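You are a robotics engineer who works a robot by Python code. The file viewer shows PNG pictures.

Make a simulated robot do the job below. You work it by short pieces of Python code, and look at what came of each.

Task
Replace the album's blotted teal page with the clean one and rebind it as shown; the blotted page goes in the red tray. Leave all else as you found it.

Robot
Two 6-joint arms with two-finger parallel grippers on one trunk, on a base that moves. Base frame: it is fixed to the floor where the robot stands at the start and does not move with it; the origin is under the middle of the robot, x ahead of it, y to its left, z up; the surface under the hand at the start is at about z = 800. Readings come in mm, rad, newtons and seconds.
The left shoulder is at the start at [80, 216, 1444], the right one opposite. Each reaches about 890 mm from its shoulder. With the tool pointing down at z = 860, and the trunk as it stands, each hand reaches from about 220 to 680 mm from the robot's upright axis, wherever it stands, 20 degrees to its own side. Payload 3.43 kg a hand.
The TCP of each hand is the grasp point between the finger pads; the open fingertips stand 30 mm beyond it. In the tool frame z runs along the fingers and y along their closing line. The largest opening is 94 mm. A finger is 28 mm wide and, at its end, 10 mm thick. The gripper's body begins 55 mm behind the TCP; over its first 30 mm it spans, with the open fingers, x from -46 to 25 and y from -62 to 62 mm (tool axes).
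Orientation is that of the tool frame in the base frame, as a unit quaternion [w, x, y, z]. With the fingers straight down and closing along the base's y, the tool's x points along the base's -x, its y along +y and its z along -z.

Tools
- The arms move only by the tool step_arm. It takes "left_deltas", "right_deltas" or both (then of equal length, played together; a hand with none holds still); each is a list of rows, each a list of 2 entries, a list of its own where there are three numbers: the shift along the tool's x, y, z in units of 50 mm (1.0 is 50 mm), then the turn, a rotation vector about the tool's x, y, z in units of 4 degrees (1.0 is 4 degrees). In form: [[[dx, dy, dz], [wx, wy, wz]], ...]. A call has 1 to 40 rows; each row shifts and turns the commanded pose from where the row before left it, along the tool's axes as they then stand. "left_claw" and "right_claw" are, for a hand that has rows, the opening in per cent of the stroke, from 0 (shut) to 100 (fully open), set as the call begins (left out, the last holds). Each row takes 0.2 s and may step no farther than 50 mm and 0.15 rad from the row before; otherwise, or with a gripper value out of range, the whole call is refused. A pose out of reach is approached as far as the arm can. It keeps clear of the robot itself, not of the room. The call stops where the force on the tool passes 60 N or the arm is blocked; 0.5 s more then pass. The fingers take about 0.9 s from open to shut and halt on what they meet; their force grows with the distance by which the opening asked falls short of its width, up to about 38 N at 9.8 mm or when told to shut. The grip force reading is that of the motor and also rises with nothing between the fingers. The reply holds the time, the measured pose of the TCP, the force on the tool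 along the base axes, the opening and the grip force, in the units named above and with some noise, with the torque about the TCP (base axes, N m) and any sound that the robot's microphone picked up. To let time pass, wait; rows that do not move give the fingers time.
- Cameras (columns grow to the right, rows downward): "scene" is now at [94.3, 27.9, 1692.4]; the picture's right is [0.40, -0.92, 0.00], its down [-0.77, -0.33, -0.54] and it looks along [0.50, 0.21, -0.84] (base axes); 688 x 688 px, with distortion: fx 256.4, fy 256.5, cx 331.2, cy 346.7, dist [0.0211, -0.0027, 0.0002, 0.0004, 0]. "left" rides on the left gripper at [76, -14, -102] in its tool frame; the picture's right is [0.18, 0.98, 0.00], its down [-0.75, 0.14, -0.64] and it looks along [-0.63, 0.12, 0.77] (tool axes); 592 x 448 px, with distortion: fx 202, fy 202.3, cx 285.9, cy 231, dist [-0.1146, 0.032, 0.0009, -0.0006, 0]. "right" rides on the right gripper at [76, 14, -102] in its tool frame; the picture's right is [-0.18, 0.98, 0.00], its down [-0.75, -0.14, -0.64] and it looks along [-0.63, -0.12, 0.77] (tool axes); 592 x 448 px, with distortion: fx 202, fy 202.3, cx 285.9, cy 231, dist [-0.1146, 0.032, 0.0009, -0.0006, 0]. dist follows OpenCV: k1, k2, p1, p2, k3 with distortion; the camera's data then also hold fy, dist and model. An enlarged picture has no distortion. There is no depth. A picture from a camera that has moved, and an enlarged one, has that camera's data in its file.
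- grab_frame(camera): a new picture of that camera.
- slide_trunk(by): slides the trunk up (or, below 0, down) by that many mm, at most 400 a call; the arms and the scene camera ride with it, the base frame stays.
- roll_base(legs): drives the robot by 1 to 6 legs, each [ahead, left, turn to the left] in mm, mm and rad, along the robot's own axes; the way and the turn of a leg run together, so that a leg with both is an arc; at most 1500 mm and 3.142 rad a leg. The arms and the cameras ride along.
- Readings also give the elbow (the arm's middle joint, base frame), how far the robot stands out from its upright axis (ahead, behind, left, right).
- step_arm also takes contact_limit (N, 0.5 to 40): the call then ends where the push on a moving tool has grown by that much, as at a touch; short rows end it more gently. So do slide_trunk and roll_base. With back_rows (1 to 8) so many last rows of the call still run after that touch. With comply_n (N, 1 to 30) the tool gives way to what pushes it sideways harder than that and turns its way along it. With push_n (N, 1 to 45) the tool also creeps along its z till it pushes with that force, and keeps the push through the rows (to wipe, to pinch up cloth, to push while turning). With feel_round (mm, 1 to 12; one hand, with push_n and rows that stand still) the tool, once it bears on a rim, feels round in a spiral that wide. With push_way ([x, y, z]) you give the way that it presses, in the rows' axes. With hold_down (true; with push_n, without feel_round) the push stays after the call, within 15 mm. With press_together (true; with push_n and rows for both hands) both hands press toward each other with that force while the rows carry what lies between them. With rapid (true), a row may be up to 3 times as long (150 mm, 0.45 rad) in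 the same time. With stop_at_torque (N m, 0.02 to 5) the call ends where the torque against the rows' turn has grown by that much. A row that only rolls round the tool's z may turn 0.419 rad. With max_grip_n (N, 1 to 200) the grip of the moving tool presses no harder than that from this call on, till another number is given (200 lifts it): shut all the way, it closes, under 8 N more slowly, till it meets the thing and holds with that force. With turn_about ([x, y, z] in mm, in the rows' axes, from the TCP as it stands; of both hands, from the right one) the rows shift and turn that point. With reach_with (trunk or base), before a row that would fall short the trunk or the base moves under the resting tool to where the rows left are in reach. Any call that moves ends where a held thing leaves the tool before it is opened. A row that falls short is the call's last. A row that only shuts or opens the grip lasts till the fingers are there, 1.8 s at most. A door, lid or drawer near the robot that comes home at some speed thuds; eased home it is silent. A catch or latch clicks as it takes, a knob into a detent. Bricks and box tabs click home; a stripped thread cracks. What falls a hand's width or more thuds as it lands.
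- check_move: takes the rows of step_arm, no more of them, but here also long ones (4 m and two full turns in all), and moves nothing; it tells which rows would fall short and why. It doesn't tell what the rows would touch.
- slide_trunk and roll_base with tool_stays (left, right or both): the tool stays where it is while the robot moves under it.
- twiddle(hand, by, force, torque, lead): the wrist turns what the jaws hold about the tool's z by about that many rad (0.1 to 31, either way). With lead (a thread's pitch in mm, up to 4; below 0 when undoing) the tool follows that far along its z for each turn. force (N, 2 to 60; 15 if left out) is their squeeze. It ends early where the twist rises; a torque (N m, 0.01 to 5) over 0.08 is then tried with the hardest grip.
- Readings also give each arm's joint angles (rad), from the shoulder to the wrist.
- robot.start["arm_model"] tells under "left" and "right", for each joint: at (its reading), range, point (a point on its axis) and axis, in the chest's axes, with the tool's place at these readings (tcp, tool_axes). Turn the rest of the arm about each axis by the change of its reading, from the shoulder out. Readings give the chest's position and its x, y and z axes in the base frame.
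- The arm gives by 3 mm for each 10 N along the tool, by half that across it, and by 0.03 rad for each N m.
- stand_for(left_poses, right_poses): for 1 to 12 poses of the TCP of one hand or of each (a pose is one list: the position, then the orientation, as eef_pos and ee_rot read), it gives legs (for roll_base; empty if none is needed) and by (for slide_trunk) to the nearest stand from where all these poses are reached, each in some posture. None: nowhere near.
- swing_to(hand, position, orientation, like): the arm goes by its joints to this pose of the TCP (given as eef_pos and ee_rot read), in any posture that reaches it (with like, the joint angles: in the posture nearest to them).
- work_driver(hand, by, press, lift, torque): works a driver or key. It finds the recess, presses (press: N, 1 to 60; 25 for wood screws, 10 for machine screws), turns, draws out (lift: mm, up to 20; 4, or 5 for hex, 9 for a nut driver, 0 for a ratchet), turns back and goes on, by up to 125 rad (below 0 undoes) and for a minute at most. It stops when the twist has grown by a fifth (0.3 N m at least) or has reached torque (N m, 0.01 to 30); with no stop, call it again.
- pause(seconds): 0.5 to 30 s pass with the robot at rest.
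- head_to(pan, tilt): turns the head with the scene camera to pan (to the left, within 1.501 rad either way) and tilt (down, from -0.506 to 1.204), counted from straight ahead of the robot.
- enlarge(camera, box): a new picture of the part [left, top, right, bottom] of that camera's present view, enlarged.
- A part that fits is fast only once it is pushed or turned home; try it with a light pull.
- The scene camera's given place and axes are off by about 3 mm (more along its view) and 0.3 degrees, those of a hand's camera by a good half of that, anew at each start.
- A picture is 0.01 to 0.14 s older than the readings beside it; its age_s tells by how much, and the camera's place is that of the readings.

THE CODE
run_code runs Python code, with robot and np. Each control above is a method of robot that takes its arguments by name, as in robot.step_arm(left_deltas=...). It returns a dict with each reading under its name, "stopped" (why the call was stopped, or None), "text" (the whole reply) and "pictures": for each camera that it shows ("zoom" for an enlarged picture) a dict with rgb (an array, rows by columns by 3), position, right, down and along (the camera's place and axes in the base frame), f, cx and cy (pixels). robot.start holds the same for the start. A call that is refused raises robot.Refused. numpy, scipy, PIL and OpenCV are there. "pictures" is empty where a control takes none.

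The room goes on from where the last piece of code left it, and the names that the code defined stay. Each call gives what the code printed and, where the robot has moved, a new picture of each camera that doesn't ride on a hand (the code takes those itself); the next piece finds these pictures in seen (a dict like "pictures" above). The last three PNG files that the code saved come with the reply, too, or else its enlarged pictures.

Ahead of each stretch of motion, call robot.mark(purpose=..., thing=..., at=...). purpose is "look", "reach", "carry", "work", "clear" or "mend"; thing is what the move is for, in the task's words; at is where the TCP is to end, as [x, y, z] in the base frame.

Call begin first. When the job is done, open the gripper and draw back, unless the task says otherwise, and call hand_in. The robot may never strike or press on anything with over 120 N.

Request:
begin()

```text
The code runs in /workdir/runs/start0.
clock: 0.0
left_eef_pos: [413.4, 500.7, 935.1]
left_ee_rot: [0.0, 0.0, 1.0, 0.0]
left_ft_force: [-0.8, -0.6, 0.3]
left_wrist_torque: [-0.02, -0.03, 0.0]
left_finger_gap: 94.3
left_gripper_force: 0.1
left_joint angles: [0.71, 0.237, 0.0, 1.576, 0.0, -1.813, -0.71]
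left_elbow: [169.2, 294.9, 1100.1]
right_eef_pos: [555.1, 78.1, 1027.0]
right_ee_rot: [-0.001, 0.0, 1.0, 0.0]
right_ft_force: [-0.5, -0.3, -0.4]
right_wrist_torque: [-0.01, 0.02, 0.0]
right_finger_gap: 93.8
right_gripper_force: 0.0
right_joint angles: [-0.553, 0.634, 0.0, 1.241, 0.0, -1.874, 0.553]
right_elbow: [289.0, -85.2, 1173.0]
trunk travel left (down, up): [-775.0, 65.0]
robot x, y, heading: [-0.5, 0.3, -0.002]
stands out: [608.0, 332.0, 564.0, 312.0]
chest position: [-0.3, 1.0, 1443.3]
chest axes: [[1.0, 0.0, -0.0002], [0.0, 1.0, -0.0001], [0.0002, 0.0001, 1.0]]
head pan, tilt: [0.408, 1.0]
at 0 s; pictures: scene
```

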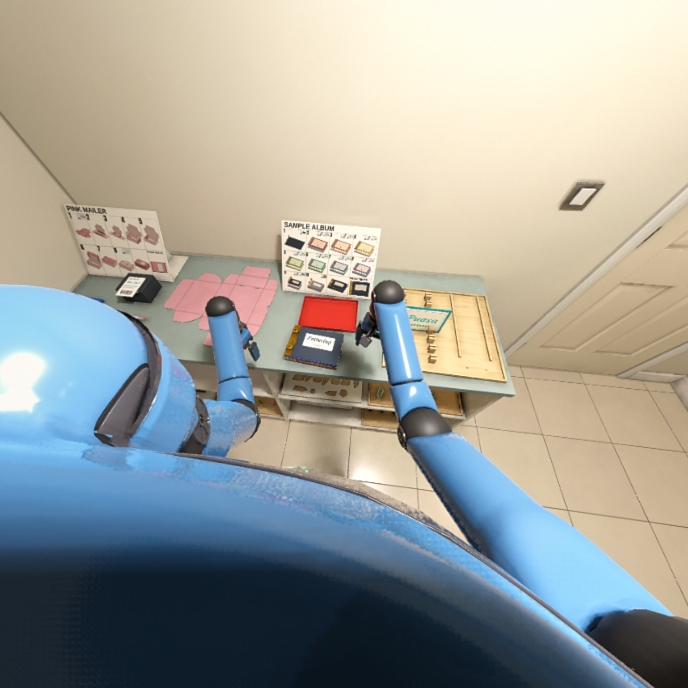

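```python
print(robot.start.keys())
print(robot.start['arm_model'])
from PIL import Image
def sv(p,name): Image.fromarray(p['rgb']).save(name)
z1=robot.enlarge(camera='scene',box=[272,205,392,305])['pictures']['zoom'];sv(z1,'a.png')
z2=robot.enlarge(camera='scene',box=[270,280,380,390])['pictures']['zoom'];sv(z2,'b.png')
z3=robot.enlarge(camera='scene',box=[380,270,520,410])['pictures']['zoom'];sv(z3,'c.png')
print({k:v for k,v in z1.items() if k!='rgb'},z1['rgb'].shape)
```

```text
dict_keys(['stopped', 'text', 'clock', 'left_eef_pos', 'left_ee_rot', 'left_ft_force', 'left_wrist_torque', 'left_finger_gap', 'left_gripper_force', 'left_joint angles', 'left_elbow', 'right_eef_pos', 'right_ee_rot', 'right_ft_force', 'right_wrist_torque', 'right_finger_gap', 'right_gripper_force', 'right_joint angles', 'right_elbow', 'trunk travel left (down, up)', 'robot x, y, heading', 'stands out', 'chest position', 'chest axes', 'head pan, tilt', 'pictures', 'arm_model'])
{'left': {'at': [0.71052, 0.23736, 0.0, 1.57603, 0.0, -1.81322, -0.71035], 'range': [[-1.8675, 1.8675], [-1.15192, 2.16421], [0.0, 0.0], [0.03491, 2.56563], [-2.86234, 2.86234], [-2.00713, 2.00713], [-3.00197, 3.00197]], 'point': [[79.6, 215.4, 102.1], [79.7, 215.4, 0.3], [99.1, 232.1, -105.4], [171.6, 294.5, -343.3], [253.1, 364.7, -354.8], [412.0, 501.4, -302.9], [412.0, 501.4, -372.9]], 'axis': [[-0.0002, -0.0001, 1.0], [0.6522, -0.758, 0.0001], [0.0, 0.0, 0.0], [0.6522, -0.758, 0.0001], [-0.7358, -0.6331, -0.2403], [0.6522, -0.758, 0.0], [-0.0002, -0.0002, 1.0]], 'slides': [False, False, False, False, False, False, False], 'tcp': [412.0, 501.4, -507.9], 'tool_axes': [[-1.0, -0.0001, -0.0002], [-0.0001, 1.0, 0.0002], [0.0002, 0.0002, -1.0]]}, 'right': {'at': [-0.55292, 0.63303, 0.0, 1.2411, 0.0, -1.87413, 0.55292],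 'range': [[-1.8675, 1.8675], [-1.15192, 2.16421], [0.0, 0.0], [0.03491, 2.56563], [-2.86234, 2.86234], [-2.00713, 2.00713], [-3.00197, 3.00197]], 'point': [[79.6, -215.8, 102.1], [79.7, -215.8, 0.2], [134.4, -182.0, -87.4], [287.6, -87.5, -270.1], [379.5, -30.8, -275.0], [554.9, 77.5, -210.4], [554.9, 77.5, -280.4]], 'axis': [[0.0002, 0.0001, -1.0], [0.5252, -0.851, 0.0], [0.0, 0.0, 0.0], [0.5252, -0.851, 0.0], [0.8121, 0.5012, 0.299], [0.5252, -0.851, 0.0001], [0.0004, 0.0001, -1.0]], 'slides': [False, False, False, False, False, False, False], 'tcp': [554.9, 77.5, -415.4], 'tool_axes': [[-1.0, 0.0, -0.0004], [0.0, 1.0, 0.0001], [0.0004, 0.0001, -1.0]]}}
{'position': array([  94.3,   27.9, 1692.4]), 'right': array([ 0.3978, -0.9175,  0.    ]), 'down': array([-0.7719, -0.3347, -0.5405]), 'along': array([ 0.4959,  0.215 , -0.8413]), 'f': 1472.5, 'cx': 339.5, 'cy': 867.9, 'age_s': 0.039} (688, 688, 3)
at 0 s; pictures: a.png, b.png, c.png
```

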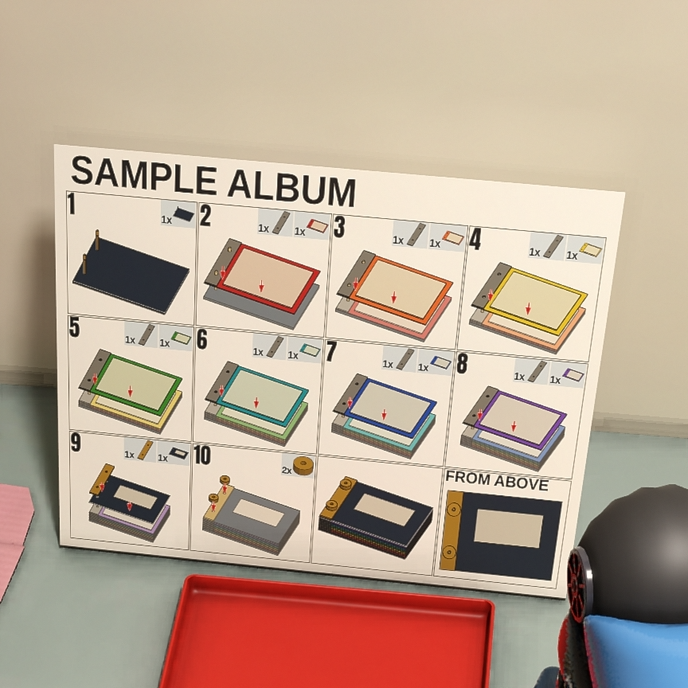

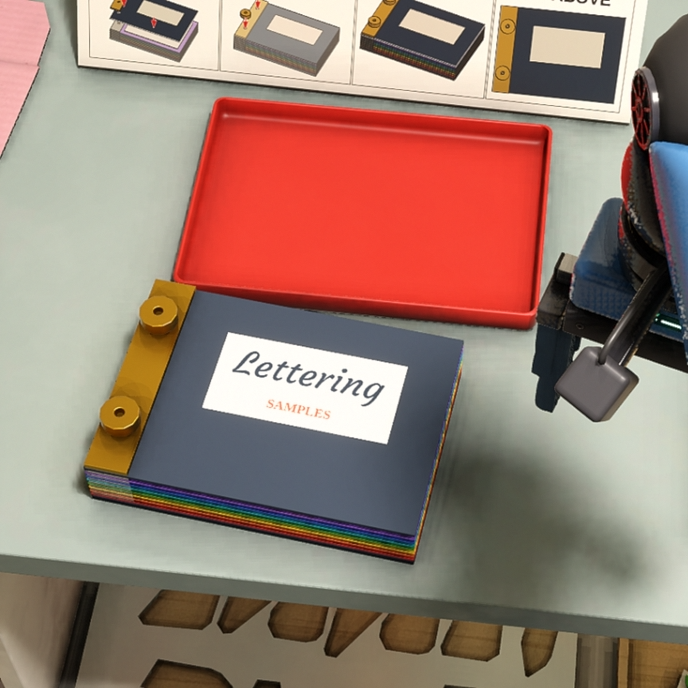

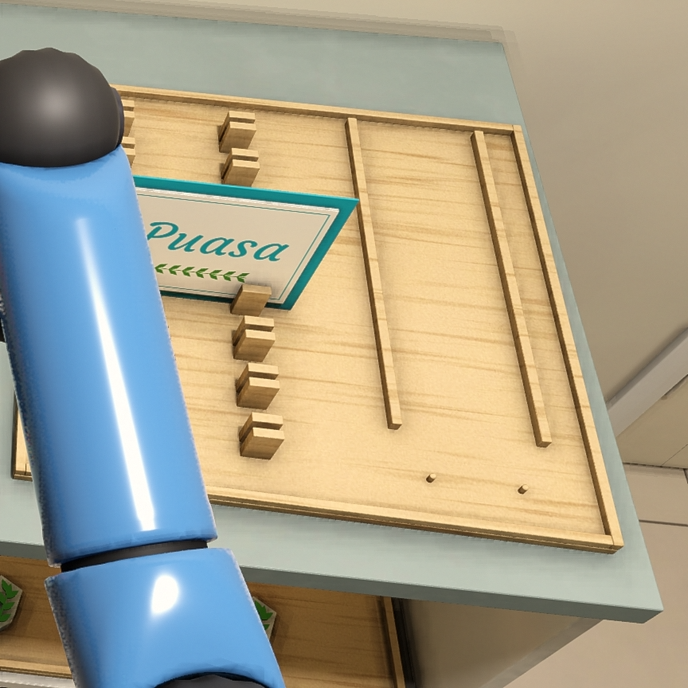

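```python
def zoom(box,name,cam='scene'):
    z=robot.enlarge(camera=cam,box=box)['pictures']['zoom'];sv(z,name);return z
z=zoom([280,230,335,285],'a.png')
z=zoom([325,232,382,289],'b.png')
z=zoom([280,260,335,315],'c.png')
```

```text
at 0 s; pictures: a.png, b.png, c.png
```

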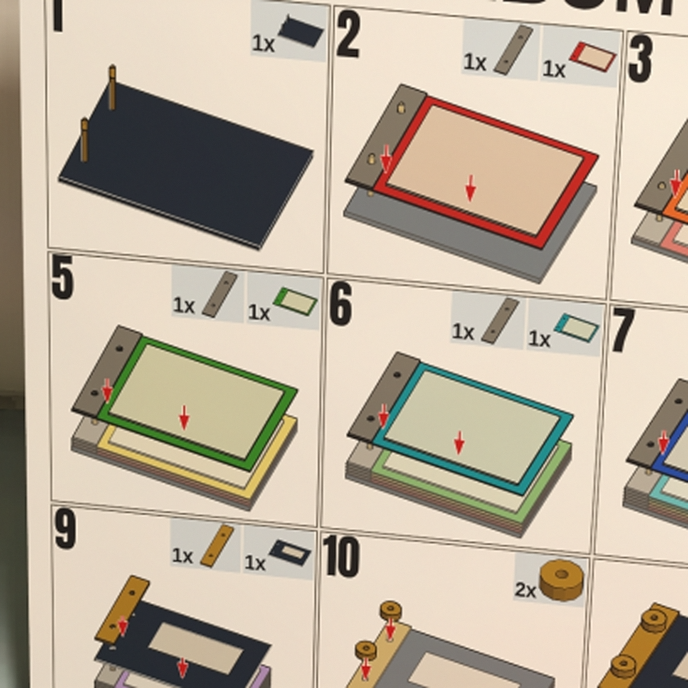

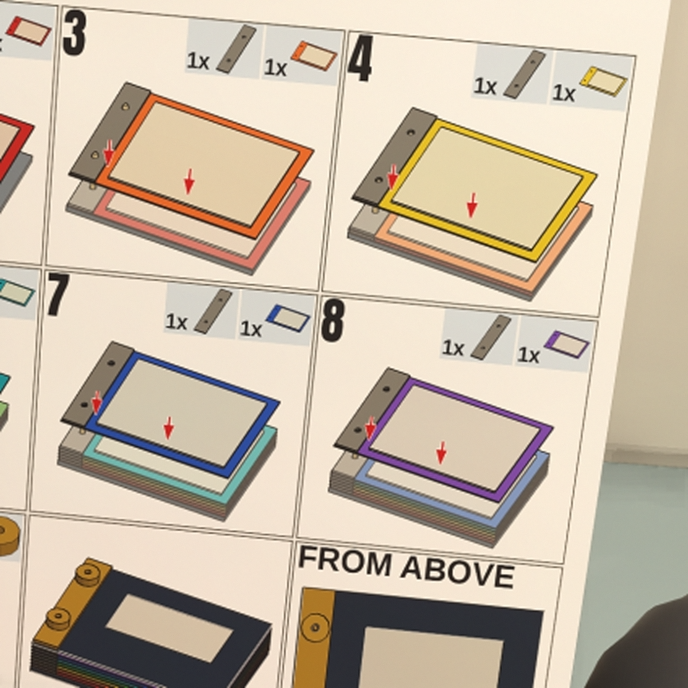

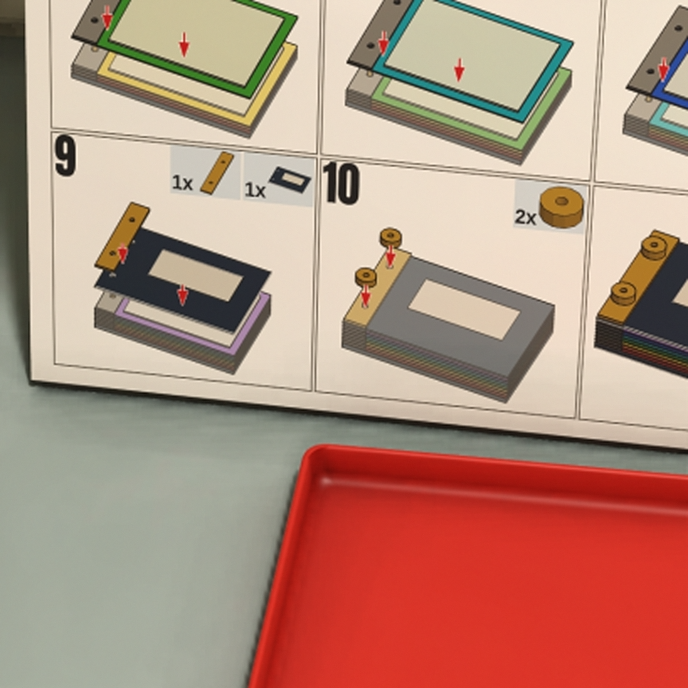

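```python
za=zoom([280,318,330,368],'a.png')
r=robot.grab_frame(camera='right')['pictures']['right'];sv(r,'b.png')
l=robot.grab_frame(camera='left')['pictures']['left'];sv(l,'c.png')
print({k:v for k,v in r.items() if k!='rgb'})
print({k:v for k,v in robot.start['pictures']['scene'].items() if k!='rgb'})
```

```text
{'position': array([ 478.9,   92.3, 1129.5]), 'right': array([1.848e-01, 9.828e-01, 1.000e-04]), 'down': array([ 0.7529, -0.1416,  0.6427]), 'along': array([ 0.6317, -0.1187, -0.7661]), 'f': 202.0, 'cx': 285.9, 'cy': 231.0, 'fy': 202.3, 'dist': array([-0.1146,  0.032 ,  0.0009, -0.0006,  0.    ]), 'model': 'radial', 'age_s': 0.021}
{'position': array([  94.3,   27.9, 1692.4]), 'right': array([ 0.3978, -0.9175,  0.    ]), 'down': array([-0.7719, -0.3347, -0.5405]), 'along': array([ 0.4959,  0.215 , -0.8413]), 'f': 256.4, 'cx': 331.2, 'cy': 346.7, 'fy': 256.5, 'dist': array([ 0.0211, -0.0027,  0.0002,  0.0004,  0.    ]), 'model': 'radial', 'age_s': 0.039}
at 0 s; pictures: a.png, b.png, c.png
```

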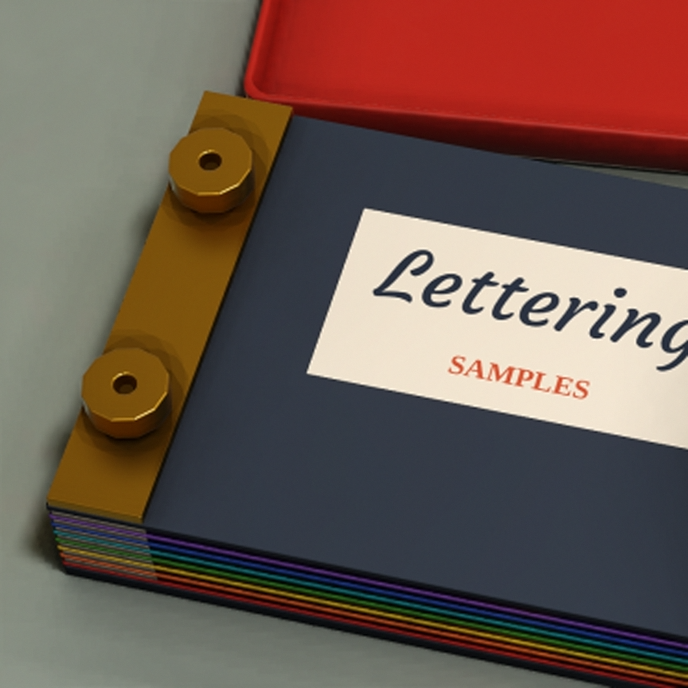

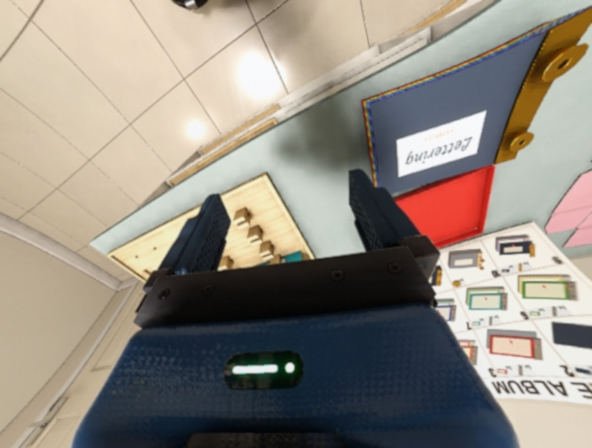

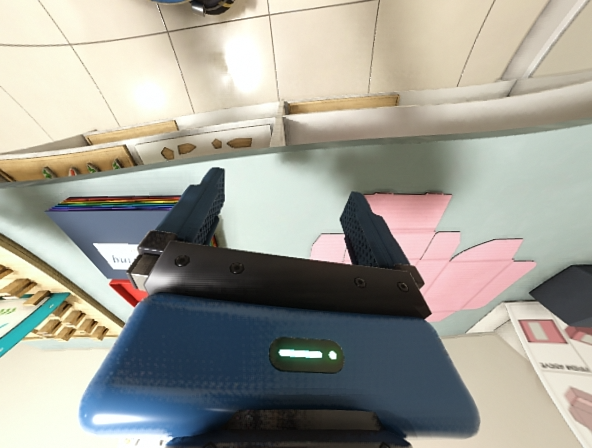

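```python
zl=zoom([40,175,200,295],'a.png','left')
zr=zoom([350,0,592,200],'b.png','right')
zs=zoom([280,345,310,375],'c.png')
for z in (zl,zr,zs):print({k:v for k,v in z.items() if k!='rgb'},z['rgb'].shape)
```

```text
{'position': array([ 337.1,  487.1, 1038.8]), 'right': array([-1.833e-01,  9.831e-01,  1.000e-04]), 'down': array([0.7535, 0.1404, 0.6423]), 'along': array([ 0.6314,  0.1178, -0.7665]), 'f': 644.3, 'cx': 871.4, 'cy': 212.3, 'age_s': 0.024} (450, 592, 3)
{'position': array([ 478.9,   92.3, 1129.5]), 'right': array([1.848e-01, 9.828e-01, 1.000e-04]), 'down': array([ 0.7529, -0.1416,  0.6427]), 'along': array([ 0.6317, -0.1187, -0.7661]), 'f': 401.5, 'cx': -98.6, 'cy': 512.9, 'age_s': 0.021} (450, 592, 3)
{'position': array([  94.3,   27.9, 1692.4]), 'right': array([ 0.3978, -0.9175,  0.    ]), 'down': array([-0.7719, -0.3347, -0.5405]), 'along': array([ 0.4959,  0.215 , -0.8413]), 'f': 4054.9, 'cx': 916.0, 'cy': 133.7, 'age_s': 0.039} (688, 688, 3)
at 0 s; pictures: a.png, b.png, c.png
```

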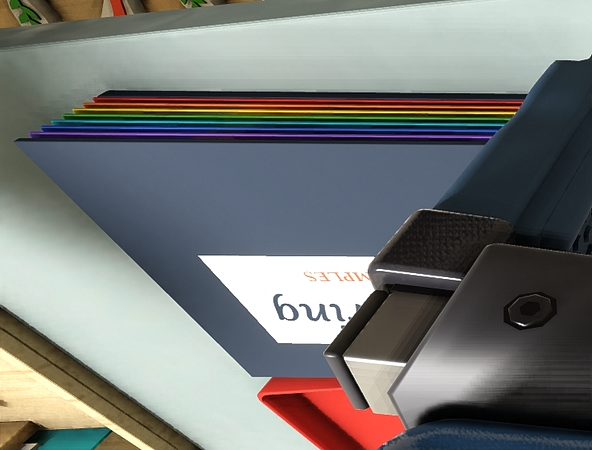

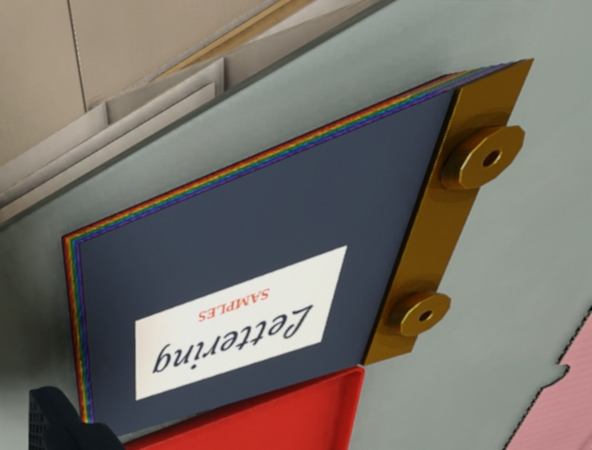

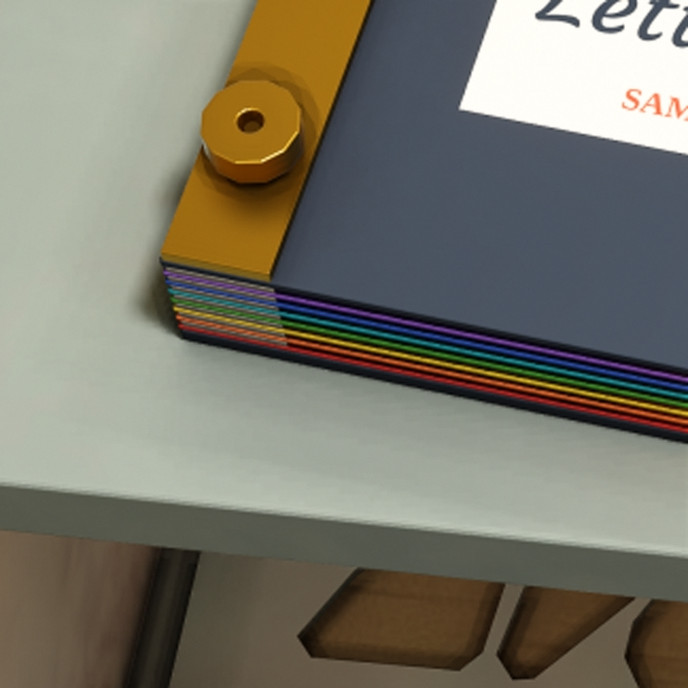

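```python
import cv2
from scipy.spatial.transform import Rotation as R
np.set_printoptions(precision=2,suppress=True,linewidth=150)
def ray(p,uv):
    u,v=uv
    if 'dist' in p:
        K=np.array([[p['f'],0,p['cx']],[0,p['fy'],p['cy']],[0,0,1.]])
        x,y=cv2.undistortPointsIter(np.array([[[u,v]]],float),K,np.array(p['dist'],float),None,None,(3,100,1e-10))[0,0]
    else:
        x=(u-p['cx'])/p['f'];y=(v-p['cy'])/p['f']
    d=p['right']*x+p['down']*y+p['along']
    return np.array(p['position'],float),d/np.linalg.norm(d)
def onz(p,uv,z):
    o,d=ray(p,uv);return o+d*(z-o[2])/d[2]
def tri(*obs):
    A=np.zeros((3,3));b=np.zeros(3);rs=[ray(p,uv) for p,uv in obs]
    for o,d in rs:
        M=np.eye(3)-np.outer(d,d);A+=M;b+=M@o
    X=np.linalg.solve(A,b)
    return X,[round(float(np.linalg.norm(np.cross(X-o,d))),2) for o,d in rs]
def proj(p,X):
    X=np.atleast_2d(X)-p['position']
    x=X@p['right']/(X@p['along']);y=X@p['down']/(X@p['along'])
    if 'dist' in p:
        k1,k2,p1,p2,k3=p['dist'];r2=x*x+y*y;s=1+k1*r2+k2*r2*r2
        x,y=x*s+2*p1*x*y+p2*(r2+2*x*x),y*s+p1*(r2+2*y*y)+2*p2*x*y
        return np.c_[p['f']*x+p['cx'],p['fy']*y+p['cy']]
    return np.c_[p['f']*x+p['cx'],p['f']*y+p['cy']]
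print('cover near right',tri((z2,(419,536)),(zl,(15,140)),(zr,(78,240))))
print('cover near right LR',tri((zl,(15,140)),(zr,(78,240))))
print('back near right bottom',tri((z2,(414,562)),(zl,(107,90))))
print('nut near',tri((za,(124,384)),(zr,(492,158))))
print('nut far',tri((za,(210,161)),(zr,(426,316))))
print('bar nl',tri((za,(48,500)),(zr,(533,59))))
print('bar nr',tri((za,(143,516)),(zr,(459,89))))
print('bar fl',tri((za,(205,91)),(zr,(411,352))))
print('bar fr',tri((za,(293,106)),(zr,(365,365))))
print('label',tri((za,(307,373)),(zr,(347,246))),tri((za,(364,208)),(zr,(322,342))))
print('label r',tri((z2,(388,444)),(zr,(135,322)),(zl,(198,255))),tri((z2,(407,366)),(zr,(136,400)),(zl,(279,343))))
print('cover far r',tri((z2,(463,340)),(zl,(252,376))))
for n,uv in dict(t1=(216,98),t2=(552,124),t3=(536,323),t4=(173,279)).items(): print(n,onz(z2,uv,815))
for n,uv in dict(b1=(14,477),b2=(622,545),b3=(520,126),peg1=(430,480),peg2=(522,491),r1a=(394,425),r1b=(352,120),r2a=(543,443),r2b=(477,133),s1=(260,440),s2=(256,391),s3=(254,343),s4=(250,298),s5=(240,168),s6=(238,130),pg=(291,309),tc=(663,611)).items(): print(n,onz(z3,uv,810))
```

```text
cover near right (array([529.37, 193.06, 834.36]), [0.68, 0.57, 1.09])
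cover near right LR (array([529.02, 193.27, 834.23]), [0.78, 0.78])
back near right bottom (array([529.4 , 195.41, 798.  ]), [0.82, 0.82])
nut near (array([528.54, 395.84, 850.49]), [0.17, 0.17])
nut far (array([608.2 , 410.11, 850.87]), [0.53, 0.53])
bar nl (array([492.59, 402.77, 837.24]), [0.36, 0.36])
bar nr (array([498.07, 375.24, 837.02]), [0.34, 0.34])
bar fl (array([639.2 , 429.85, 837.68]), [0.58, 0.58])
bar fr (array([643.43, 401.98, 838.78]), [0.06, 0.06])
label (array([562.  , 356.47, 833.49]), [0.37, 0.37]) (array([621.26, 367.22, 834.6 ]), [0.79, 0.79])
label r (array([582.36, 235.08, 835.95]), [0.8, 0.97, 0.68]) (array([641.26, 246.4 , 836.43]), [1.48, 1.3, 0.97])
cover far r (array([673.32, 221.69, 836.74]), [1.01, 1.01])
t1 [821.14 478.43 815.  ]
t2 [896.17 239.83 815.  ]
t3 [721.82 187.24 815.  ]
t4 [657.57 429.36 815.  ]
b1 [606.53  34.68 810.  ]
b2 [ 735.02 -409.49  810.  ]
b3 [1160.55 -293.84  810.  ]
peg1 [ 734.47 -267.14  810.  ]
peg2 [ 753.14 -334.68  810.  ]
r1a [ 774.74 -233.52  810.  ]
r1b [1104.91 -145.89  810.  ]
r2a [ 805.15 -345.82  810.  ]
r2b [1134.89 -257.37  810.  ]
s1 [ 717.53 -136.75  810.  ]
s2 [ 762.81 -124.28  810.  ]
s3 [ 810.03 -112.94  810.  ]
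s4 [ 855.74 -100.1   810.  ]
s5 [1001.54  -60.64  810.  ]
s6 [1048.66  -48.79  810.  ]
pg [ 858.05 -134.87  810.  ]
tc [ 690.12 -440.66  810.  ]
at 0 s; pictures: none, as the robot has not moved
```

```python
f1=zoom([160,155,260,265],'a.png','left')
f2=zoom([325,180,425,280],'b.png','left')
f3=zoom([215,285,295,385],'c.png')
for p,uv in [(z2,(0,553)),(z2,(688,630)),(z3,(663,611)),(z3,(0,541)),(z3,(505,42))]:
    print(onz(p,uv,799))
```

```text
[432.33 436.22 799.  ]
[553.33  24.14 799.  ]
[ 697.55 -446.5   799.  ]
[554.7  27.9 799. ]
[1289.03 -272.2   799.  ]
at 0 s; pictures: a.png, b.png, c.png
```

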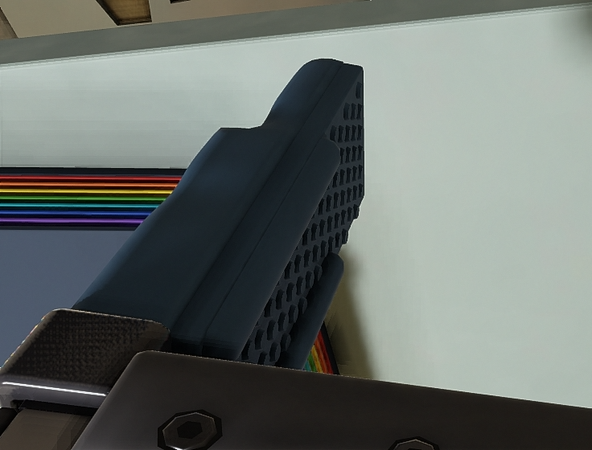

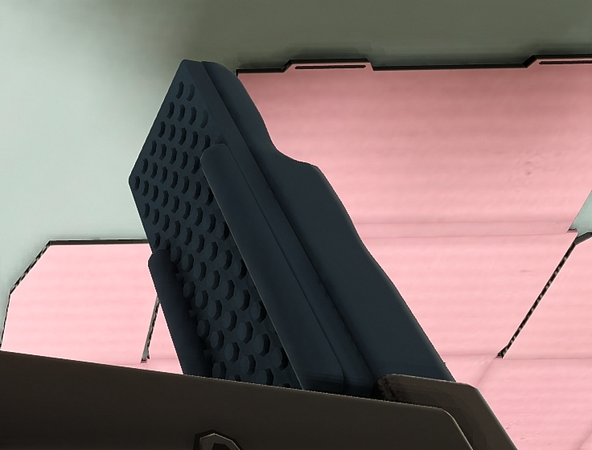

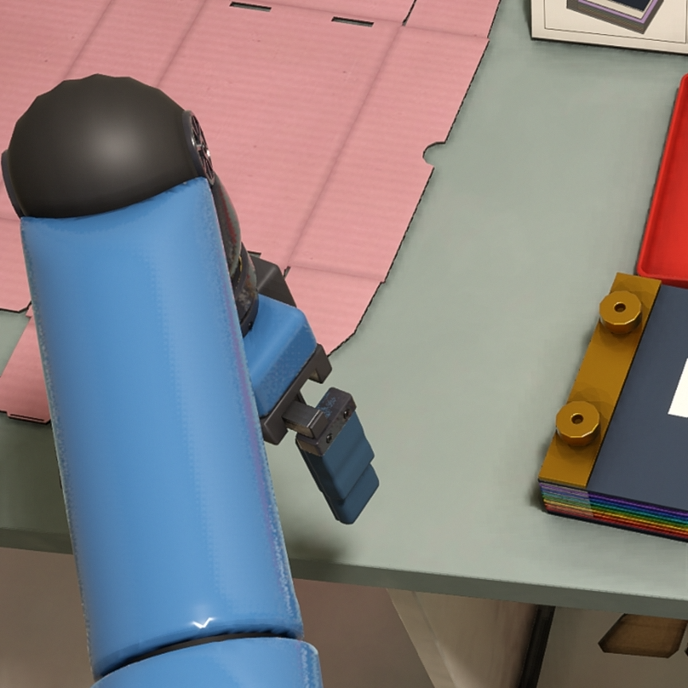

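```python
S=robot.start
def q2R(q): return R.from_quat([q[1],q[2],q[3],q[0]])
def R2q(r):
    x,y,z,w=r.as_quat();return [float(w),float(x),float(y),float(z)]
def pose(st,h): return np.array(st[h+'_eef_pos'],float),q2R(st[h+'_ee_rot'])
pl,Rl=pose(S,'left')
def toolray(p,uv,P,Rm):
    o,d=ray(p,uv);return Rm.inv().apply(o-P),Rm.inv().apply(d)
def onplane(o,d,ax,val): return o+d*(val-o[ax])/d[ax]
for uv in [(183,60),(129,181),(202,153),(150,262)]:
    print('pad +',uv,onplane(*toolray(f2,uv,pl,Rl),1,47.15))
for uv in [(363,67),(365,196)]:
    print('pad -',uv,onplane(*toolray(f1,uv,pl,Rl),1,-47.15))
for uv in [(202,62),(222,66),(250,95),(275,148),(317,167),(355,228),(385,275),(452,380)]:
    print('side +',uv,onplane(*toolray(f2,uv,pl,Rl),0,13))
for uv in [(342,61),(315,59),(285,85),(262,127),(221,128),(185,175),(160,205),(75,310)]:
    print('side -',uv,onplane(*toolray(f1,uv,pl,Rl),0,13))
# arm model
AM=S['arm_model']
def fk(h,q):
    m=AM[h];Rr=R.identity();t=np.zeros(3);pts=[];axs=[]
    for i in range(7):
        p=np.array(m['point'][i]);a=np.array(m['axis'][i])
        pts.append(Rr.apply(p)+t);axs.append(Rr.apply(a))
        if i==2: continue
        r=R.from_rotvec(a/np.linalg.norm(a)*(q[i]-m['at'][i]))
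        t=t+Rr.apply(p-r.apply(p));Rr=Rr*r
    return Rr.apply(m['tcp'])+t,Rr*R.from_matrix(np.array(m['tool_axes']).T),np.array(pts),np.array(axs)
def ik(h,P,Rm,q0,it=60):
    q=np.array(q0,float);rg=np.array(AM[h]['range']);idx=[0,1,3,4,5,6]
    for k in range(it):
        p,r,pts,axs=fk(h,q)
        e=np.r_[(P-p)/300,(Rm*r.inv()).as_rotvec()]
        if np.linalg.norm(e)<1e-4:break
        J=np.array([np.r_[np.cross(axs[i],p-pts[i])/300,axs[i]] for i in idx]).T
        dq=J.T@np.linalg.solve(J@J.T+1e-4*np.eye(6),e)
        dq*=min(1,0.3/np.abs(dq).max())
        q[idx]+=dq;q=np.clip(q,rg[:,0],rg[:,1])
    return q,np.linalg.norm(e)*300,pts
print(fk('left',AM['left']['at'])[:1])
for n,uv in dict(m1=(432,170),m2=(355,325),m3=(490,40)).items(): print(n,onz(f3,uv,800))
```

```text
pad + (183, 60) [14.85 47.15 26.85]
pad + (129, 181) [-11.21  47.15  26.82]
pad + (202, 153) [ 9.46 47.15  6.84]
pad + (150, 262) [-13.12  47.15   6.01]
pad - (363, 67) [ 10.35 -47.15  37.57]
pad - (365, 196) [-18.19 -47.15  37.93]
side + (202, 62) [13.   52.67 31.29]
side + (222, 66) [13.   56.36 31.09]
side + (250, 95) [13.   58.58 21.93]
side + (275, 148) [13.   57.3   5.86]
side + (317, 167) [13.   62.85  2.26]
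side + (355, 228) [ 13.    62.68 -12.24]
side + (385, 275) [ 13.    62.69 -21.81]
side + (452, 380) [ 13.    62.7  -39.43]
side - (342, 61) [ 13.   -49.71  32.84]
side - (315, 59) [ 13.   -54.11  31.75]
side - (285, 85) [ 13.   -55.73  20.1 ]
side - (262, 127) [ 13.   -54.65   5.4 ]
side - (221, 128) [ 13.   -59.81   3.19]
side - (185, 175) [ 13.   -59.56 -10.47]
side - (160, 205) [ 13.   -59.64 -18.05]
side - (75, 310) [ 13.   -59.63 -39.02]
(array([ 412. ,  501.4, -507.9]),)
m1 [689.31 599.79 800.  ]
m2 [560.85 578.03 800.  ]
m3 [808.21 624.46 800.  ]
at 0 s; pictures: none, as the robot has not moved
```

```python
d2r=np.pi/180
Z=np.array([0,0,1.])
PSI=16.7*d2r
U=np.array([np.cos(PSI),np.sin(PSI),0]);V=np.cross(Z,U)
def T(u,v,z): return U*u+V*v+Z*z
def setalb(p,ang):
    global O,A,B,ANG
    O=np.array([p[0],p[1],0.]);ANG=ang;A=np.array([np.cos(ang),np.sin(ang),0]);B=np.cross(Z,A)
setalb((528.5,396),10.3*d2r)
def AL(a,b,z): return O+A*a+B*b+Z*z
def toAL(p): p=np.array(p)-O;return np.array([p@A,p@B,p[2]])
def toT(p): p=np.array(p);return np.array([p@U,p@V,p[2]])
def Rzx(z,x):
    z=np.array(z,float);z/=np.linalg.norm(z);x=np.array(x,float);x=x-z*(x@z);x/=np.linalg.norm(x)
    return R.from_matrix(np.c_[x,np.cross(z,x),z])
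def dn(d,th): return d*np.cos(th*d2r)-Z*np.sin(th*d2r)
def solve(h,P,Rm,stand,seeds=None):
    c=np.array([stand[0],stand[1],stand[3]]);Rc=R.from_rotvec([0,0,stand[2]])
    Pc=Rc.inv().apply(P-c);Rr=Rc.inv()*Rm
    out=[]
    for s in (seeds or [[0,.4,0,1.3,a,b,c_] for a,b,c_ in [(0,-1.7,0),(1.5,-1.5,1.5),(-1.5,-1.5,-1.5),(1.5,-1.5,-1.5),(-1.5,-1.5,1.5),(0,1,1.5),(0,1,-1.5)]]):
        q,e,pts=ik(h,Pc,Rr,s,40)
        if e<0.5 and not any(np.abs(q-o).max()<.05 for o in out): out.append(q)
    return out
def margin(h,q):
    rg=np.array(AM[h]['range']);m=np.minimum(q-rg[:,0],rg[:,1]-q);m[2]=9;return m.min()
poses={
'L nut':('left',AL(0,0,870),Rzx(-Z,-A)),
'L nutfar':('left',AL(80,0,900),Rzx(-Z,-A)),
'L pinch camL':('left',AL(-34,-85,842),Rzx(A,B)),
'L hold':('left',AL(-34,220,900),Rzx(A,B)),
'R hold':('right',AL(30,-150,862),Rzx(dn(B,60),-A)),
'R scoop far':('right',AL(40,-226,840),Rzx(dn(B,20),A)),
'R scoop near':('right',AL(40,-226,840),Rzx(dn(B,20),-A)),
'R spacer':('right',AL(40,0,852),Rzx(-Z,-A)),
'R tray far':('right',T(850,10,850),Rzx(dn(V,40),U)),
'R tray near':('right',T(850,10,850),Rzx(dn(V,40),-U)),
'R tray near15':('right',T(850,10,880),Rzx(dn(V,15),-U)),
}
for u0,v0,zc in [(150,60,1300),(170,30,1250),(170,60,1200)]:
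    p=T(u0,v0,0);st=(p[0],p[1],PSI,zc);print('---',u0,v0,zc)
    for n,(h,P,Rm) in poses.items():
        print(n,[(q[[0,1,3,4,5,6]].round(2).tolist(),round(margin(h,q),2)) for q in solve(h,P,Rm,st)])
print(toT(AL(0,0,0)),toT(AL(40,-196,0)))
```

```text
--- 150 60 1300
L nut []
L nutfar []
L pinch camL [([-0.64, -0.44, 1.76, -1.97, -0.58, 0.47], np.float64(0.71)), ([-0.64, -0.44, 1.76, 1.17, 0.58, -2.67], np.float64(0.33))]
L hold [([0.84, -0.25, 1.81, -1.56, 0.95, -0.01], np.float64(0.76))]
R hold [([-0.32, 0.19, 1.77, 0.48, -1.71, 0.56], np.float64(0.29)), ([-0.32, 0.19, 1.77, -2.66, 1.71, -2.58], np.float64(0.2))]
R scoop far [([0.1, 0.08, 1.5, -1.92, 1.56, 0.02], np.float64(0.44))]
R scoop near [([0.1, 0.08, 1.5, 1.22, -1.56, 0.02], np.float64(0.44))]
R spacer [([-0.72, 0.67, 1.07, 0.0, -1.74, 0.83], np.float64(0.26))]
R tray far []
R tray near []
R tray near15 []
--- 170 30 1250
L nut []
L nutfar []
L pinch camL [([-0.55, -0.57, 1.99, -1.87, -0.46, 0.33], np.float64(0.57)), ([-0.55, -0.57, 1.99, 1.27, 0.46, -2.81], np.float64(0.19))]
L hold [([0.97, -0.22, 1.94, 1.49, -1.08, -2.97], np.float64(0.03)), ([0.97, -0.22, 1.94, -1.65, 1.08, 0.17], np.float64(0.62))]
R hold [([-0.4, 0.22, 1.9, 0.47, -1.82, 0.7], np.float64(0.19)), ([-0.4, 0.22, 1.9, -2.68, 1.82, -2.44], np.float64(0.19))]
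R scoop far [([0.02, 0.02, 1.73, 1.21, -1.55, -2.94], np.float64(0.06)), ([0.02, 0.02, 1.73, -1.93, 1.55, 0.2], np.float64(0.46))]
R scoop near [([0.02, 0.02, 1.73, 1.21, -1.55, 0.2], np.float64(0.46)), ([0.02, 0.02, 1.73, -1.93, 1.55, -2.94], np.float64(0.06))]
R spacer [([-0.78, 0.71, 1.16, 0.0, -1.87, 0.9], np.float64(0.14))]
R tray far [([-0.06, 0.79, 0.77, -2.27, 1.51, 0.03], np.float64(0.49))]
R tray near [([-0.06, 0.79, 0.76, 0.87, -1.51, 0.03], np.float64(0.49))]
R tray near15 [([0.0, 0.87, 0.46, 1.32, -1.51, -0.23], np.float64(0.43)), ([0.0, 0.87, 0.46, -1.83, 1.51, 2.91], np.float64(0.09))]
--- 170 60 1200
L nut []
L nutfar []
L pinch camL [([-0.71, -0.54, 2.14, -1.53, -0.6, -0.05], np.float64(0.43))]
L hold [([0.9, -0.27, 2.14, 1.39, -1.04, -2.79], np.float64(0.21)), ([0.9, -0.27, 2.14, -1.76, 1.04, 0.35], np.float64(0.42))]
R hold [([-0.33, 0.26, 2.02, 0.52, -1.99, 0.73], np.float64(0.02)), ([-0.33, 0.26, 2.02, -2.63, 1.99, -2.41], np.float64(0.02))]
R scoop far [([0.1, 0.05, 1.86, 1.24, -1.68, -2.82], np.float64(0.18)), ([0.1, 0.04, 1.86, -1.9, 1.68, 0.32], np.float64(0.33))]
R scoop near [([0.1, 0.05, 1.86, 1.24, -1.68, 0.32], np.float64(0.33)), ([0.1, 0.05, 1.86, -1.9, 1.68, -2.82], np.float64(0.18))]
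R spacer []
R tray far [([-0.01, 0.78, 0.95, -2.26, 1.66, 0.13], np.float64(0.35))]
R tray near [([-0.01, 0.78, 0.95, 0.88, -1.66, 0.13], np.float64(0.35))]
R tray near15 [([0.05, 0.79, 0.77, 1.31, -1.62, -0.02], np.float64(0.39))]
[620.   227.43   0.  ] [637.91  28.19   0.  ]
at 0 s; pictures: none, as the robot has not moved
```

```python
poses={
'L nut':('left',AL(0,0,870),Rzx(-Z,-A)),
'L nutfar':('left',AL(80,0,900),Rzx(-Z,-A)),
'L park':('left',T(590,320,835),Rzx(-Z,-A)),
'L pinch camL':('left',AL(-34,-85,842),Rzx(A,B)),
'L hold':('left',AL(-34,220,900),Rzx(A,B)),
'R hold':('right',AL(30,-150,862),Rzx(dn(B,55),-A)),
'R scoop near':('right',AL(20,-226,840),Rzx(dn(B,20),-A)),
'R spacer':('right',AL(40,0,852),Rzx(-Z,-A)),
'R tray near':('right',T(820,-20,850),Rzx(dn(V,40),-U)),
'R tray near15':('right',T(820,-10,880),Rzx(dn(V,15),-U)),
}
for u0,v0,zc,hd in [(190,40,1400,0),(190,40,1350,0),(200,60,1350,0),(170,60,1350,10),(170,40,1400,15),(190,40,1350,15)]:
    p=T(u0,v0,0);st=(p[0],p[1],PSI+hd*d2r,zc);print('---',u0,v0,zc,hd)
    for n,(h,P,Rm) in poses.items():
        print(n,[(q[[0,1,3,4,5,6]].round(2).tolist(),round(float(margin(h,q)),2)) for q in solve(h,P,Rm,st,[[0,.4,0,1.3,0,-1.7,0],[0,.4,0,1.3,1.2,-1.5,0],[0,-.4,0,1.7,-1.5,-.7,0],[.8,-.2,0,1.7,-1.5,.9,0]])])
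zb=zoom([250,420,420,520],'a.png')
```

```text
--- 190 40 1400 0
L nut [([-0.08, -0.01, 1.81, 0.0, -1.8, -0.03], 0.2)]
L nutfar [([-0.09, 0.22, 1.62, 0.0, -1.84, -0.03], 0.16)]
L park [([0.2, -0.08, 1.78, 0.0, -1.7, -0.31], 0.31)]
L pinch camL [([-0.69, -0.4, 1.37, -2.28, -0.81, 0.89], 0.58), ([-0.69, -0.4, 1.37, 0.86, 0.81, -2.25], 0.75)]
L hold [([1.01, -0.19, 1.43, -1.42, 1.14, -0.36], 0.86)]
R hold [([-0.37, 0.05, 1.6, 0.55, -1.38, 0.45], 0.63)]
R scoop near [([0.05, -0.02, 1.3, 1.25, -1.41, -0.26], 0.59), ([0.05, -0.02, 1.3, -1.89, 1.41, 2.89], 0.12)]
R spacer [([-0.8, 0.64, 0.8, 0.0, -1.45, 0.91], 0.56)]
R tray near []
R tray near15 []
--- 190 40 1350 0
L nut [([-0.08, 0.02, 1.94, 0.0, -1.96, -0.03], 0.05)]
L nutfar [([-0.09, 0.25, 1.74, 0.0, -1.99, -0.03], 0.01)]
L park [([0.2, -0.07, 1.93, 0.0, -1.86, -0.31], 0.15)]
L pinch camL [([-0.69, -0.48, 1.61, -2.15, -0.72, 0.72], 0.67), ([-0.69, -0.49, 1.61, 0.99, 0.72, -2.43], 0.58)]
L hold [([1.01, -0.24, 1.64, -1.49, 1.13, -0.19], 0.86)]
R hold [([-0.37, 0.06, 1.75, 0.54, -1.51, 0.53], 0.5)]
R scoop near [([0.05, -0.07, 1.51, 1.23, -1.47, -0.09], 0.54)]
R spacer [([-0.8, 0.61, 1.02, 0.0, -1.63, 0.91], 0.38)]
R tray near [([0.0, 0.64, 0.72, 0.88, -1.44, -0.16], 0.57), ([0.0, 0.64, 0.73, -2.26, 1.44, 2.98], 0.02)]
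R tray near15 []
--- 200 60 1350 0
L nut [([-0.14, -0.0, 1.97, 0.0, -1.96, 0.03], 0.04)]
L nutfar [([-0.13, 0.23, 1.77, 0.0, -2.0, 0.02], 0.01)]
L park [([0.14, -0.11, 1.96, 0.0, -1.86, -0.25], 0.15)]
L pinch camL [([-0.85, -0.47, 1.6, -2.01, -0.84, 0.61], 0.68), ([-0.85, -0.47, 1.6, 1.13, 0.84, -2.53], 0.47)]
L hold [([1.0, -0.3, 1.69, -1.48, 1.12, -0.2], 0.85)]
R hold [([-0.32, 0.01, 1.8, 0.55, -1.54, 0.49], 0.47)]
R scoop near [([0.11, -0.09, 1.54, 1.22, -1.53, -0.12], 0.48)]
R spacer [([-0.78, 0.54, 1.15, 0.0, -1.69, 0.9], 0.32)]
R tray near [([0.04, 0.59, 0.81, 0.88, -1.49, -0.15], 0.51), ([0.04, 0.59, 0.81, -2.27, 1.49, 2.99], 0.01)]
R tray near15 []
--- 170 60 1350 10
L nut [([-0.32, 0.18, 1.74, 0.0, -1.92, 0.03], 0.09)]
L nutfar [([-0.31, 0.42, 1.49, 0.0, -1.91, 0.03], 0.1)]
L park [([-0.09, 0.08, 1.76, 0.0, -1.84, -0.2], 0.17)]
L pinch camL [([-0.8, -0.33, 1.51, -2.16, -0.63, 0.69], 0.7), ([-0.8, -0.33, 1.51, 0.98, 0.63, -2.45], 0.55)]
L hold [([0.59, -0.2, 1.61, -1.44, 0.88, -0.21], 0.95)]
R hold [([-0.11, -0.02, 1.84, 0.56, -1.56, 0.46], 0.45)]
R scoop near [([0.34, -0.1, 1.55, 1.22, -1.58, -0.14], 0.43)]
R spacer [([-0.59, 0.48, 1.24, 0.0, -1.72, 0.88], 0.29)]
R tray near [([0.25, 0.57, 0.85, 0.87, -1.53, -0.16], 0.48), ([0.25, 0.57, 0.85, -2.27, 1.53, 2.98], 0.02)]
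R tray near15 [([0.3, 0.72, 0.4, 1.28, -1.57, -0.46], 0.36), ([0.3, 0.72, 0.4, -1.86, 1.57, 2.68], 0.32)]
--- 170 40 1400 15
L nut [([-0.36, 0.21, 1.54, 0.0, -1.75, -0.02], 0.25)]
L nutfar [([-0.36, 0.45, 1.28, 0.0, -1.73, -0.01], 0.27)]
L park [([-0.13, 0.13, 1.54, 0.0, -1.67, -0.24], 0.34)]
L pinch camL [([-0.76, -0.23, 1.25, -2.47, -0.66, 1.01], 0.39), ([-0.76, -0.23, 1.25, 0.67, 0.66, -2.13], 0.88)]
L hold [([0.5, -0.08, 1.33, -1.31, 0.91, -0.41], 1.07)]
R hold [([-0.06, -0.06, 1.73, 0.56, -1.41, 0.42], 0.6)]
R scoop near [([0.41, -0.1, 1.38, 1.23, -1.51, -0.28], 0.5), ([0.41, -0.1, 1.39, -1.92, 1.51, 2.86], 0.14)]
R spacer [([-0.54, 0.47, 1.1, 0.0, -1.57, 0.92], 0.44)]
R tray near [([0.32, 0.57, 0.68, 0.89, -1.41, -0.28], 0.6), ([0.32, 0.57, 0.68, -2.26, 1.41, 2.86], 0.14)]
R tray near15 []
--- 190 40 1350 15
L nut [([-0.36, 0.18, 1.75, 0.0, -1.92, -0.01], 0.08)]
L nutfar [([-0.36, 0.41, 1.5, 0.0, -1.91, -0.01], 0.09)]
L park [([-0.13, 0.08, 1.76, 0.0, -1.84, -0.25], 0.17)]
L pinch camL [([-0.81, -0.35, 1.53, -2.25, -0.58, 0.77], 0.61), ([-0.81, -0.35, 1.53, 0.89, 0.58, -2.37], 0.63)]
L hold [([0.54, -0.17, 1.58, -1.45, 0.93, -0.2], 0.98)]
R hold [([-0.08, -0.1, 1.93, 0.54, -1.53, 0.51], 0.47)]
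R scoop near [([0.42, -0.2, 1.64, 1.22, -1.57, -0.14], 0.44)]
R spacer [([-0.57, 0.42, 1.33, 0.0, -1.76, 0.94], 0.25)]
R tray near [([0.32, 0.42, 1.09, 0.87, -1.58, -0.08], 0.42)]
R tray near15 [([0.38, 0.49, 0.84, 1.29, -1.62, -0.27], 0.39), ([0.38, 0.49, 0.84, -1.85, 1.62, 2.87], 0.13)]
at 0 s; pictures: a.png
```

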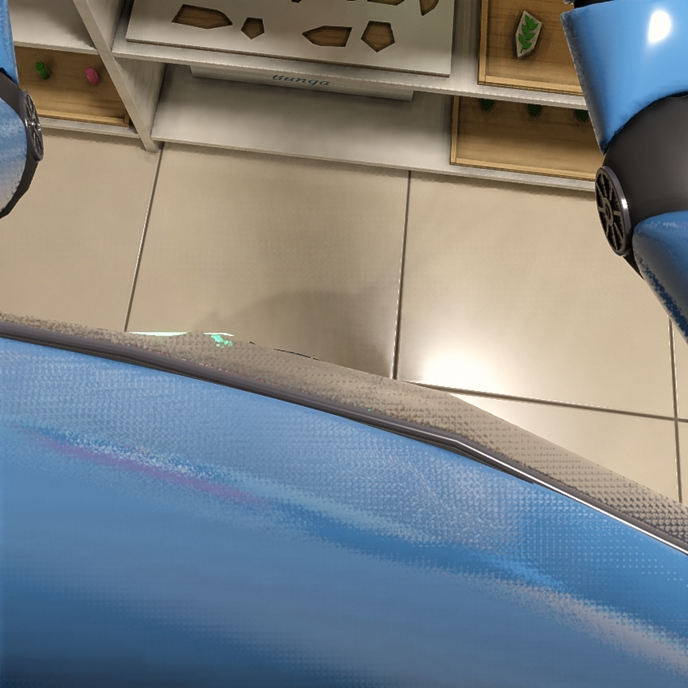

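```python
from scipy.spatial.transform import Slerp
ST={'r':S};CMD={}
def sync(hs=('left','right')):
    for h in hs: CMD[h]=pose(ST['r'],h)
sync()
def rep(r,hs=('left','right')):
    print('t',r['clock'],'stopped',r['stopped'])
    for h in hs:
        p,q=pose(r,h)
        print(h,'AL',toAL(p),'err',p-CMD[h][0],'rot',(q*CMD[h][1].inv()).as_rotvec()/d2r,'F',r[h+'_ft_force'],'T',r[h+'_wrist_torque'],'gap',r[h+'_finger_gap'],r[h+'_gripper_force'],'q',r[h+'_joint angles'])
    for ln in r['text'].split('\n'):
        if not ln.startswith(('left_','right_','clock','trunk travel','robot x','stands out','chest','head pan')): print('  |',ln)
def dense(start,wps,blend=25):
    P=[start[0]]+[np.array(w[0],float) for w in wps];Q=[start[1]]+[w[1] for w in wps]
    n=len(P)-1;sl=Slerp(np.arange(n+1),R.concatenate(Q))
    L=[max(np.linalg.norm(P[i+1]-P[i]),(Q[i+1]*Q[i].inv()).magnitude()*150,1e-6) for i in range(n)]
    def at(t):
        i=min(int(t),n-1);return P[i]+(P[i+1]-P[i])*(t-i)
    out=[];t0=0
    for i in range(n):
        if i<n-1:
            bl=wps[i][2] if len(wps[i])>2 else blend
            a=min(bl/L[i],.45);b=min(bl/L[i+1],.45)
        else: a=b=0
        for t in np.linspace(t0,i+1-a,30): out.append((at(t),sl(t)))
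        if i<n-1:
            p0,p1,p2=at(i+1-a),P[i+1],at(i+1+b)
            for s in np.linspace(0,1,20)[1:-1]:
                w0=(Q[i+1].inv()*sl(i+1-a)).as_rotvec();w2=(Q[i+1].inv()*sl(i+1+b)).as_rotvec()
                out.append(((1-s)**2*p0+2*s*(1-s)*p1+s*s*p2,Q[i+1]*R.from_rotvec((1-s)**2*w0+s*s*w2)))
        t0=i+1+b
    return out
def plan(h,wps,v=35,w=.12,N=None,blend=25,start=None):
    D=dense(start or CMD[h],wps,blend)
    P=np.array([d[0] for d in D]);Q=R.concatenate([d[1] for d in D])
    ds=np.maximum(np.linalg.norm(np.diff(P,axis=0),axis=1)/v,(Q[1:]*Q[:-1].inv()).magnitude()/w)+1e-9
    s=np.r_[0,np.cumsum(ds)]
    n=max(int(np.ceil(s[-1]+2)) if s[-1]>1 else 2,N or 0)
    sp=np.minimum(1,np.minimum(np.arange(n)+.5,n-np.arange(n)-.5)/2)
    ss=np.minimum(np.cumsum(sp)/sp.sum()*s[-1],s[-1])
    sl=Slerp(s,Q)
    return [(np.array([np.interp(x,s,P[:,k]) for k in range(3)]),sl(x)) for x in ss]
def rows(h,ps,start=None):
    p,q=start or CMD[h];out=[]
    for P,Q in ps:
        out.append([(q.inv().apply(P-p)/50).tolist(),((q.inv()*Q).as_rotvec()/(4*d2r)).tolist()]);p,q=P,Q
    return out
def standnow():
    r=ST['r'];c=r['chest position'];ax=np.array(r['chest axes']);return (c[0],c[1],np.arctan2(ax[0][1],ax[0][0]),c[2])
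def simq(h,ps,stand=None,q0=None,verbose=True):
    st=stand or standnow();q=np.array(q0 if q0 is not None else ST['r'][h+'_joint angles'])
    c=np.array([st[0],st[1],st[3]]);Rc=R.from_rotvec([0,0,st[2]]);me=0;mm=9;md=0
    for P,Q in ps:
        q2,e,pts=ik(h,Rc.inv().apply(P-c),Rc.inv()*Q,q);md=max(md,np.abs(q2-q).max());q=q2;me=max(me,e);mm=min(mm,margin(h,q))
    if verbose:print(h,'n',len(ps),'maxerr %.1f margin %.2f maxdq %.2f'%(me,mm,md),'qend',q)
    return q,me,mm
def go(left=None,right=None,v=35,w=.12,blend=25,hold=0,dry=False,quiet=False,N=None,**kw):
    W={h:x for h,x in (('left',left),('right',right)) if x}
    n=max(len(plan(h,x,v,w,N,blend)) for h,x in W.items())
    PS={h:plan(h,x,v,w,n,blend) for h,x in W.items()}
    for h in PS: PS[h]+= [PS[h][-1]]*hold
    if dry:
        for h in PS: simq(h,PS[h])
        print(robot.check_move(**{h+'_deltas':rows(h,PS[h])[:40] for h in PS})['text'][:900]);return
    return play(PS,quiet,**kw)
def play(PS,quiet=False,**kw):
    n=len(next(iter(PS.values())))
    for i in range(0,n,40):
        r=robot.step_arm(**{h+'_deltas':rows(h,PS[h][i:i+40]) for h in PS},**kw);ST['r']=r
        for h in PS: CMD[h]=PS[h][i:i+40][-1]
        if r['stopped']: break
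    if not quiet or r['stopped']: rep(r,tuple(PS))
    if r['stopped']: sync(tuple(PS))
    return r
def mark(p,t,at): robot.mark(purpose=p,thing=t,at=[float(x) for x in at])
def legto(u,v,hd):
    x,y,h=ST['r']['robot x, y, heading'];d=T(u,v,0)[:2]-np.array([x,y]);dh=hd-h
    hm=h+dh/2;k=1 if abs(dh)<1e-3 else (dh/2)/np.sin(dh/2)
    return [float(k*(d[0]*np.cos(hm)+d[1]*np.sin(hm))),float(k*(-d[0]*np.sin(hm)+d[1]*np.cos(hm))),float(dh)]
print(onz(l,(200,12),0),onz(r,(190,8),0),onz(l,(200,12),200),onz(r,(190,8),200))
leg=legto(180,45,PSI+8*d2r);print(leg)
mark('reach','album nut',AL(0,0,870))
r_=robot.roll_base(legs=[leg]);ST['r']=r_;sync();print(r_['text'])
```

```text
[206.97 138.86   0.  ] [ 193.41 -243.95    0.  ] [232.03 205.9  200.  ] [ 243.96 -184.41  200.  ]
[177.82083767399263, 58.75778383935638, 0.43309632524259933]
clock: 2.1
left_eef_pos: [322.5, 724.8, 934.7]
left_ee_rot: [0.0, -0.214, 0.977, -0.002]
left_ft_force: [0.5, -0.1, -0.3]
left_wrist_torque: [0.0, -0.02, 0.02]
left_finger_gap: 94.3
left_gripper_force: 0.1
left_joint angles: [0.71, 0.239, 0.0, 1.574, 0.0, -1.813, -0.71]
left_elbow: [189.7, 436.4, 1099.2]
right_eef_pos: [630.9, 399.8, 1025.3]
right_ee_rot: [-0.001, -0.215, 0.977, -0.002]
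right_ft_force: [-0.2, 0.3, -0.2]
right_wrist_torque: [0.0, 0.05, -0.01]
right_finger_gap: 93.8
right_gripper_force: 0.0
right_joint angles: [-0.553, 0.635, 0.0, 1.237, 0.0, -1.873, 0.553]
right_elbow: [453.6, 137.4, 1173.7]
trunk travel left (down, up): [-775.0, 65.0]
robot x, y, heading: [157.2, 98.3, 0.427]
stands out: [610.0, 378.0, 565.0, 357.0]
chest position: [160.4, 98.3, 1444.0]
chest axes: [[0.9082, 0.4186, -0.002], [-0.4186, 0.9082, -0.0015], [0.0011, 0.0022, 1.0]]
head pan, tilt: [0.408, 1.0]
at 2 s; pictures: scene
```

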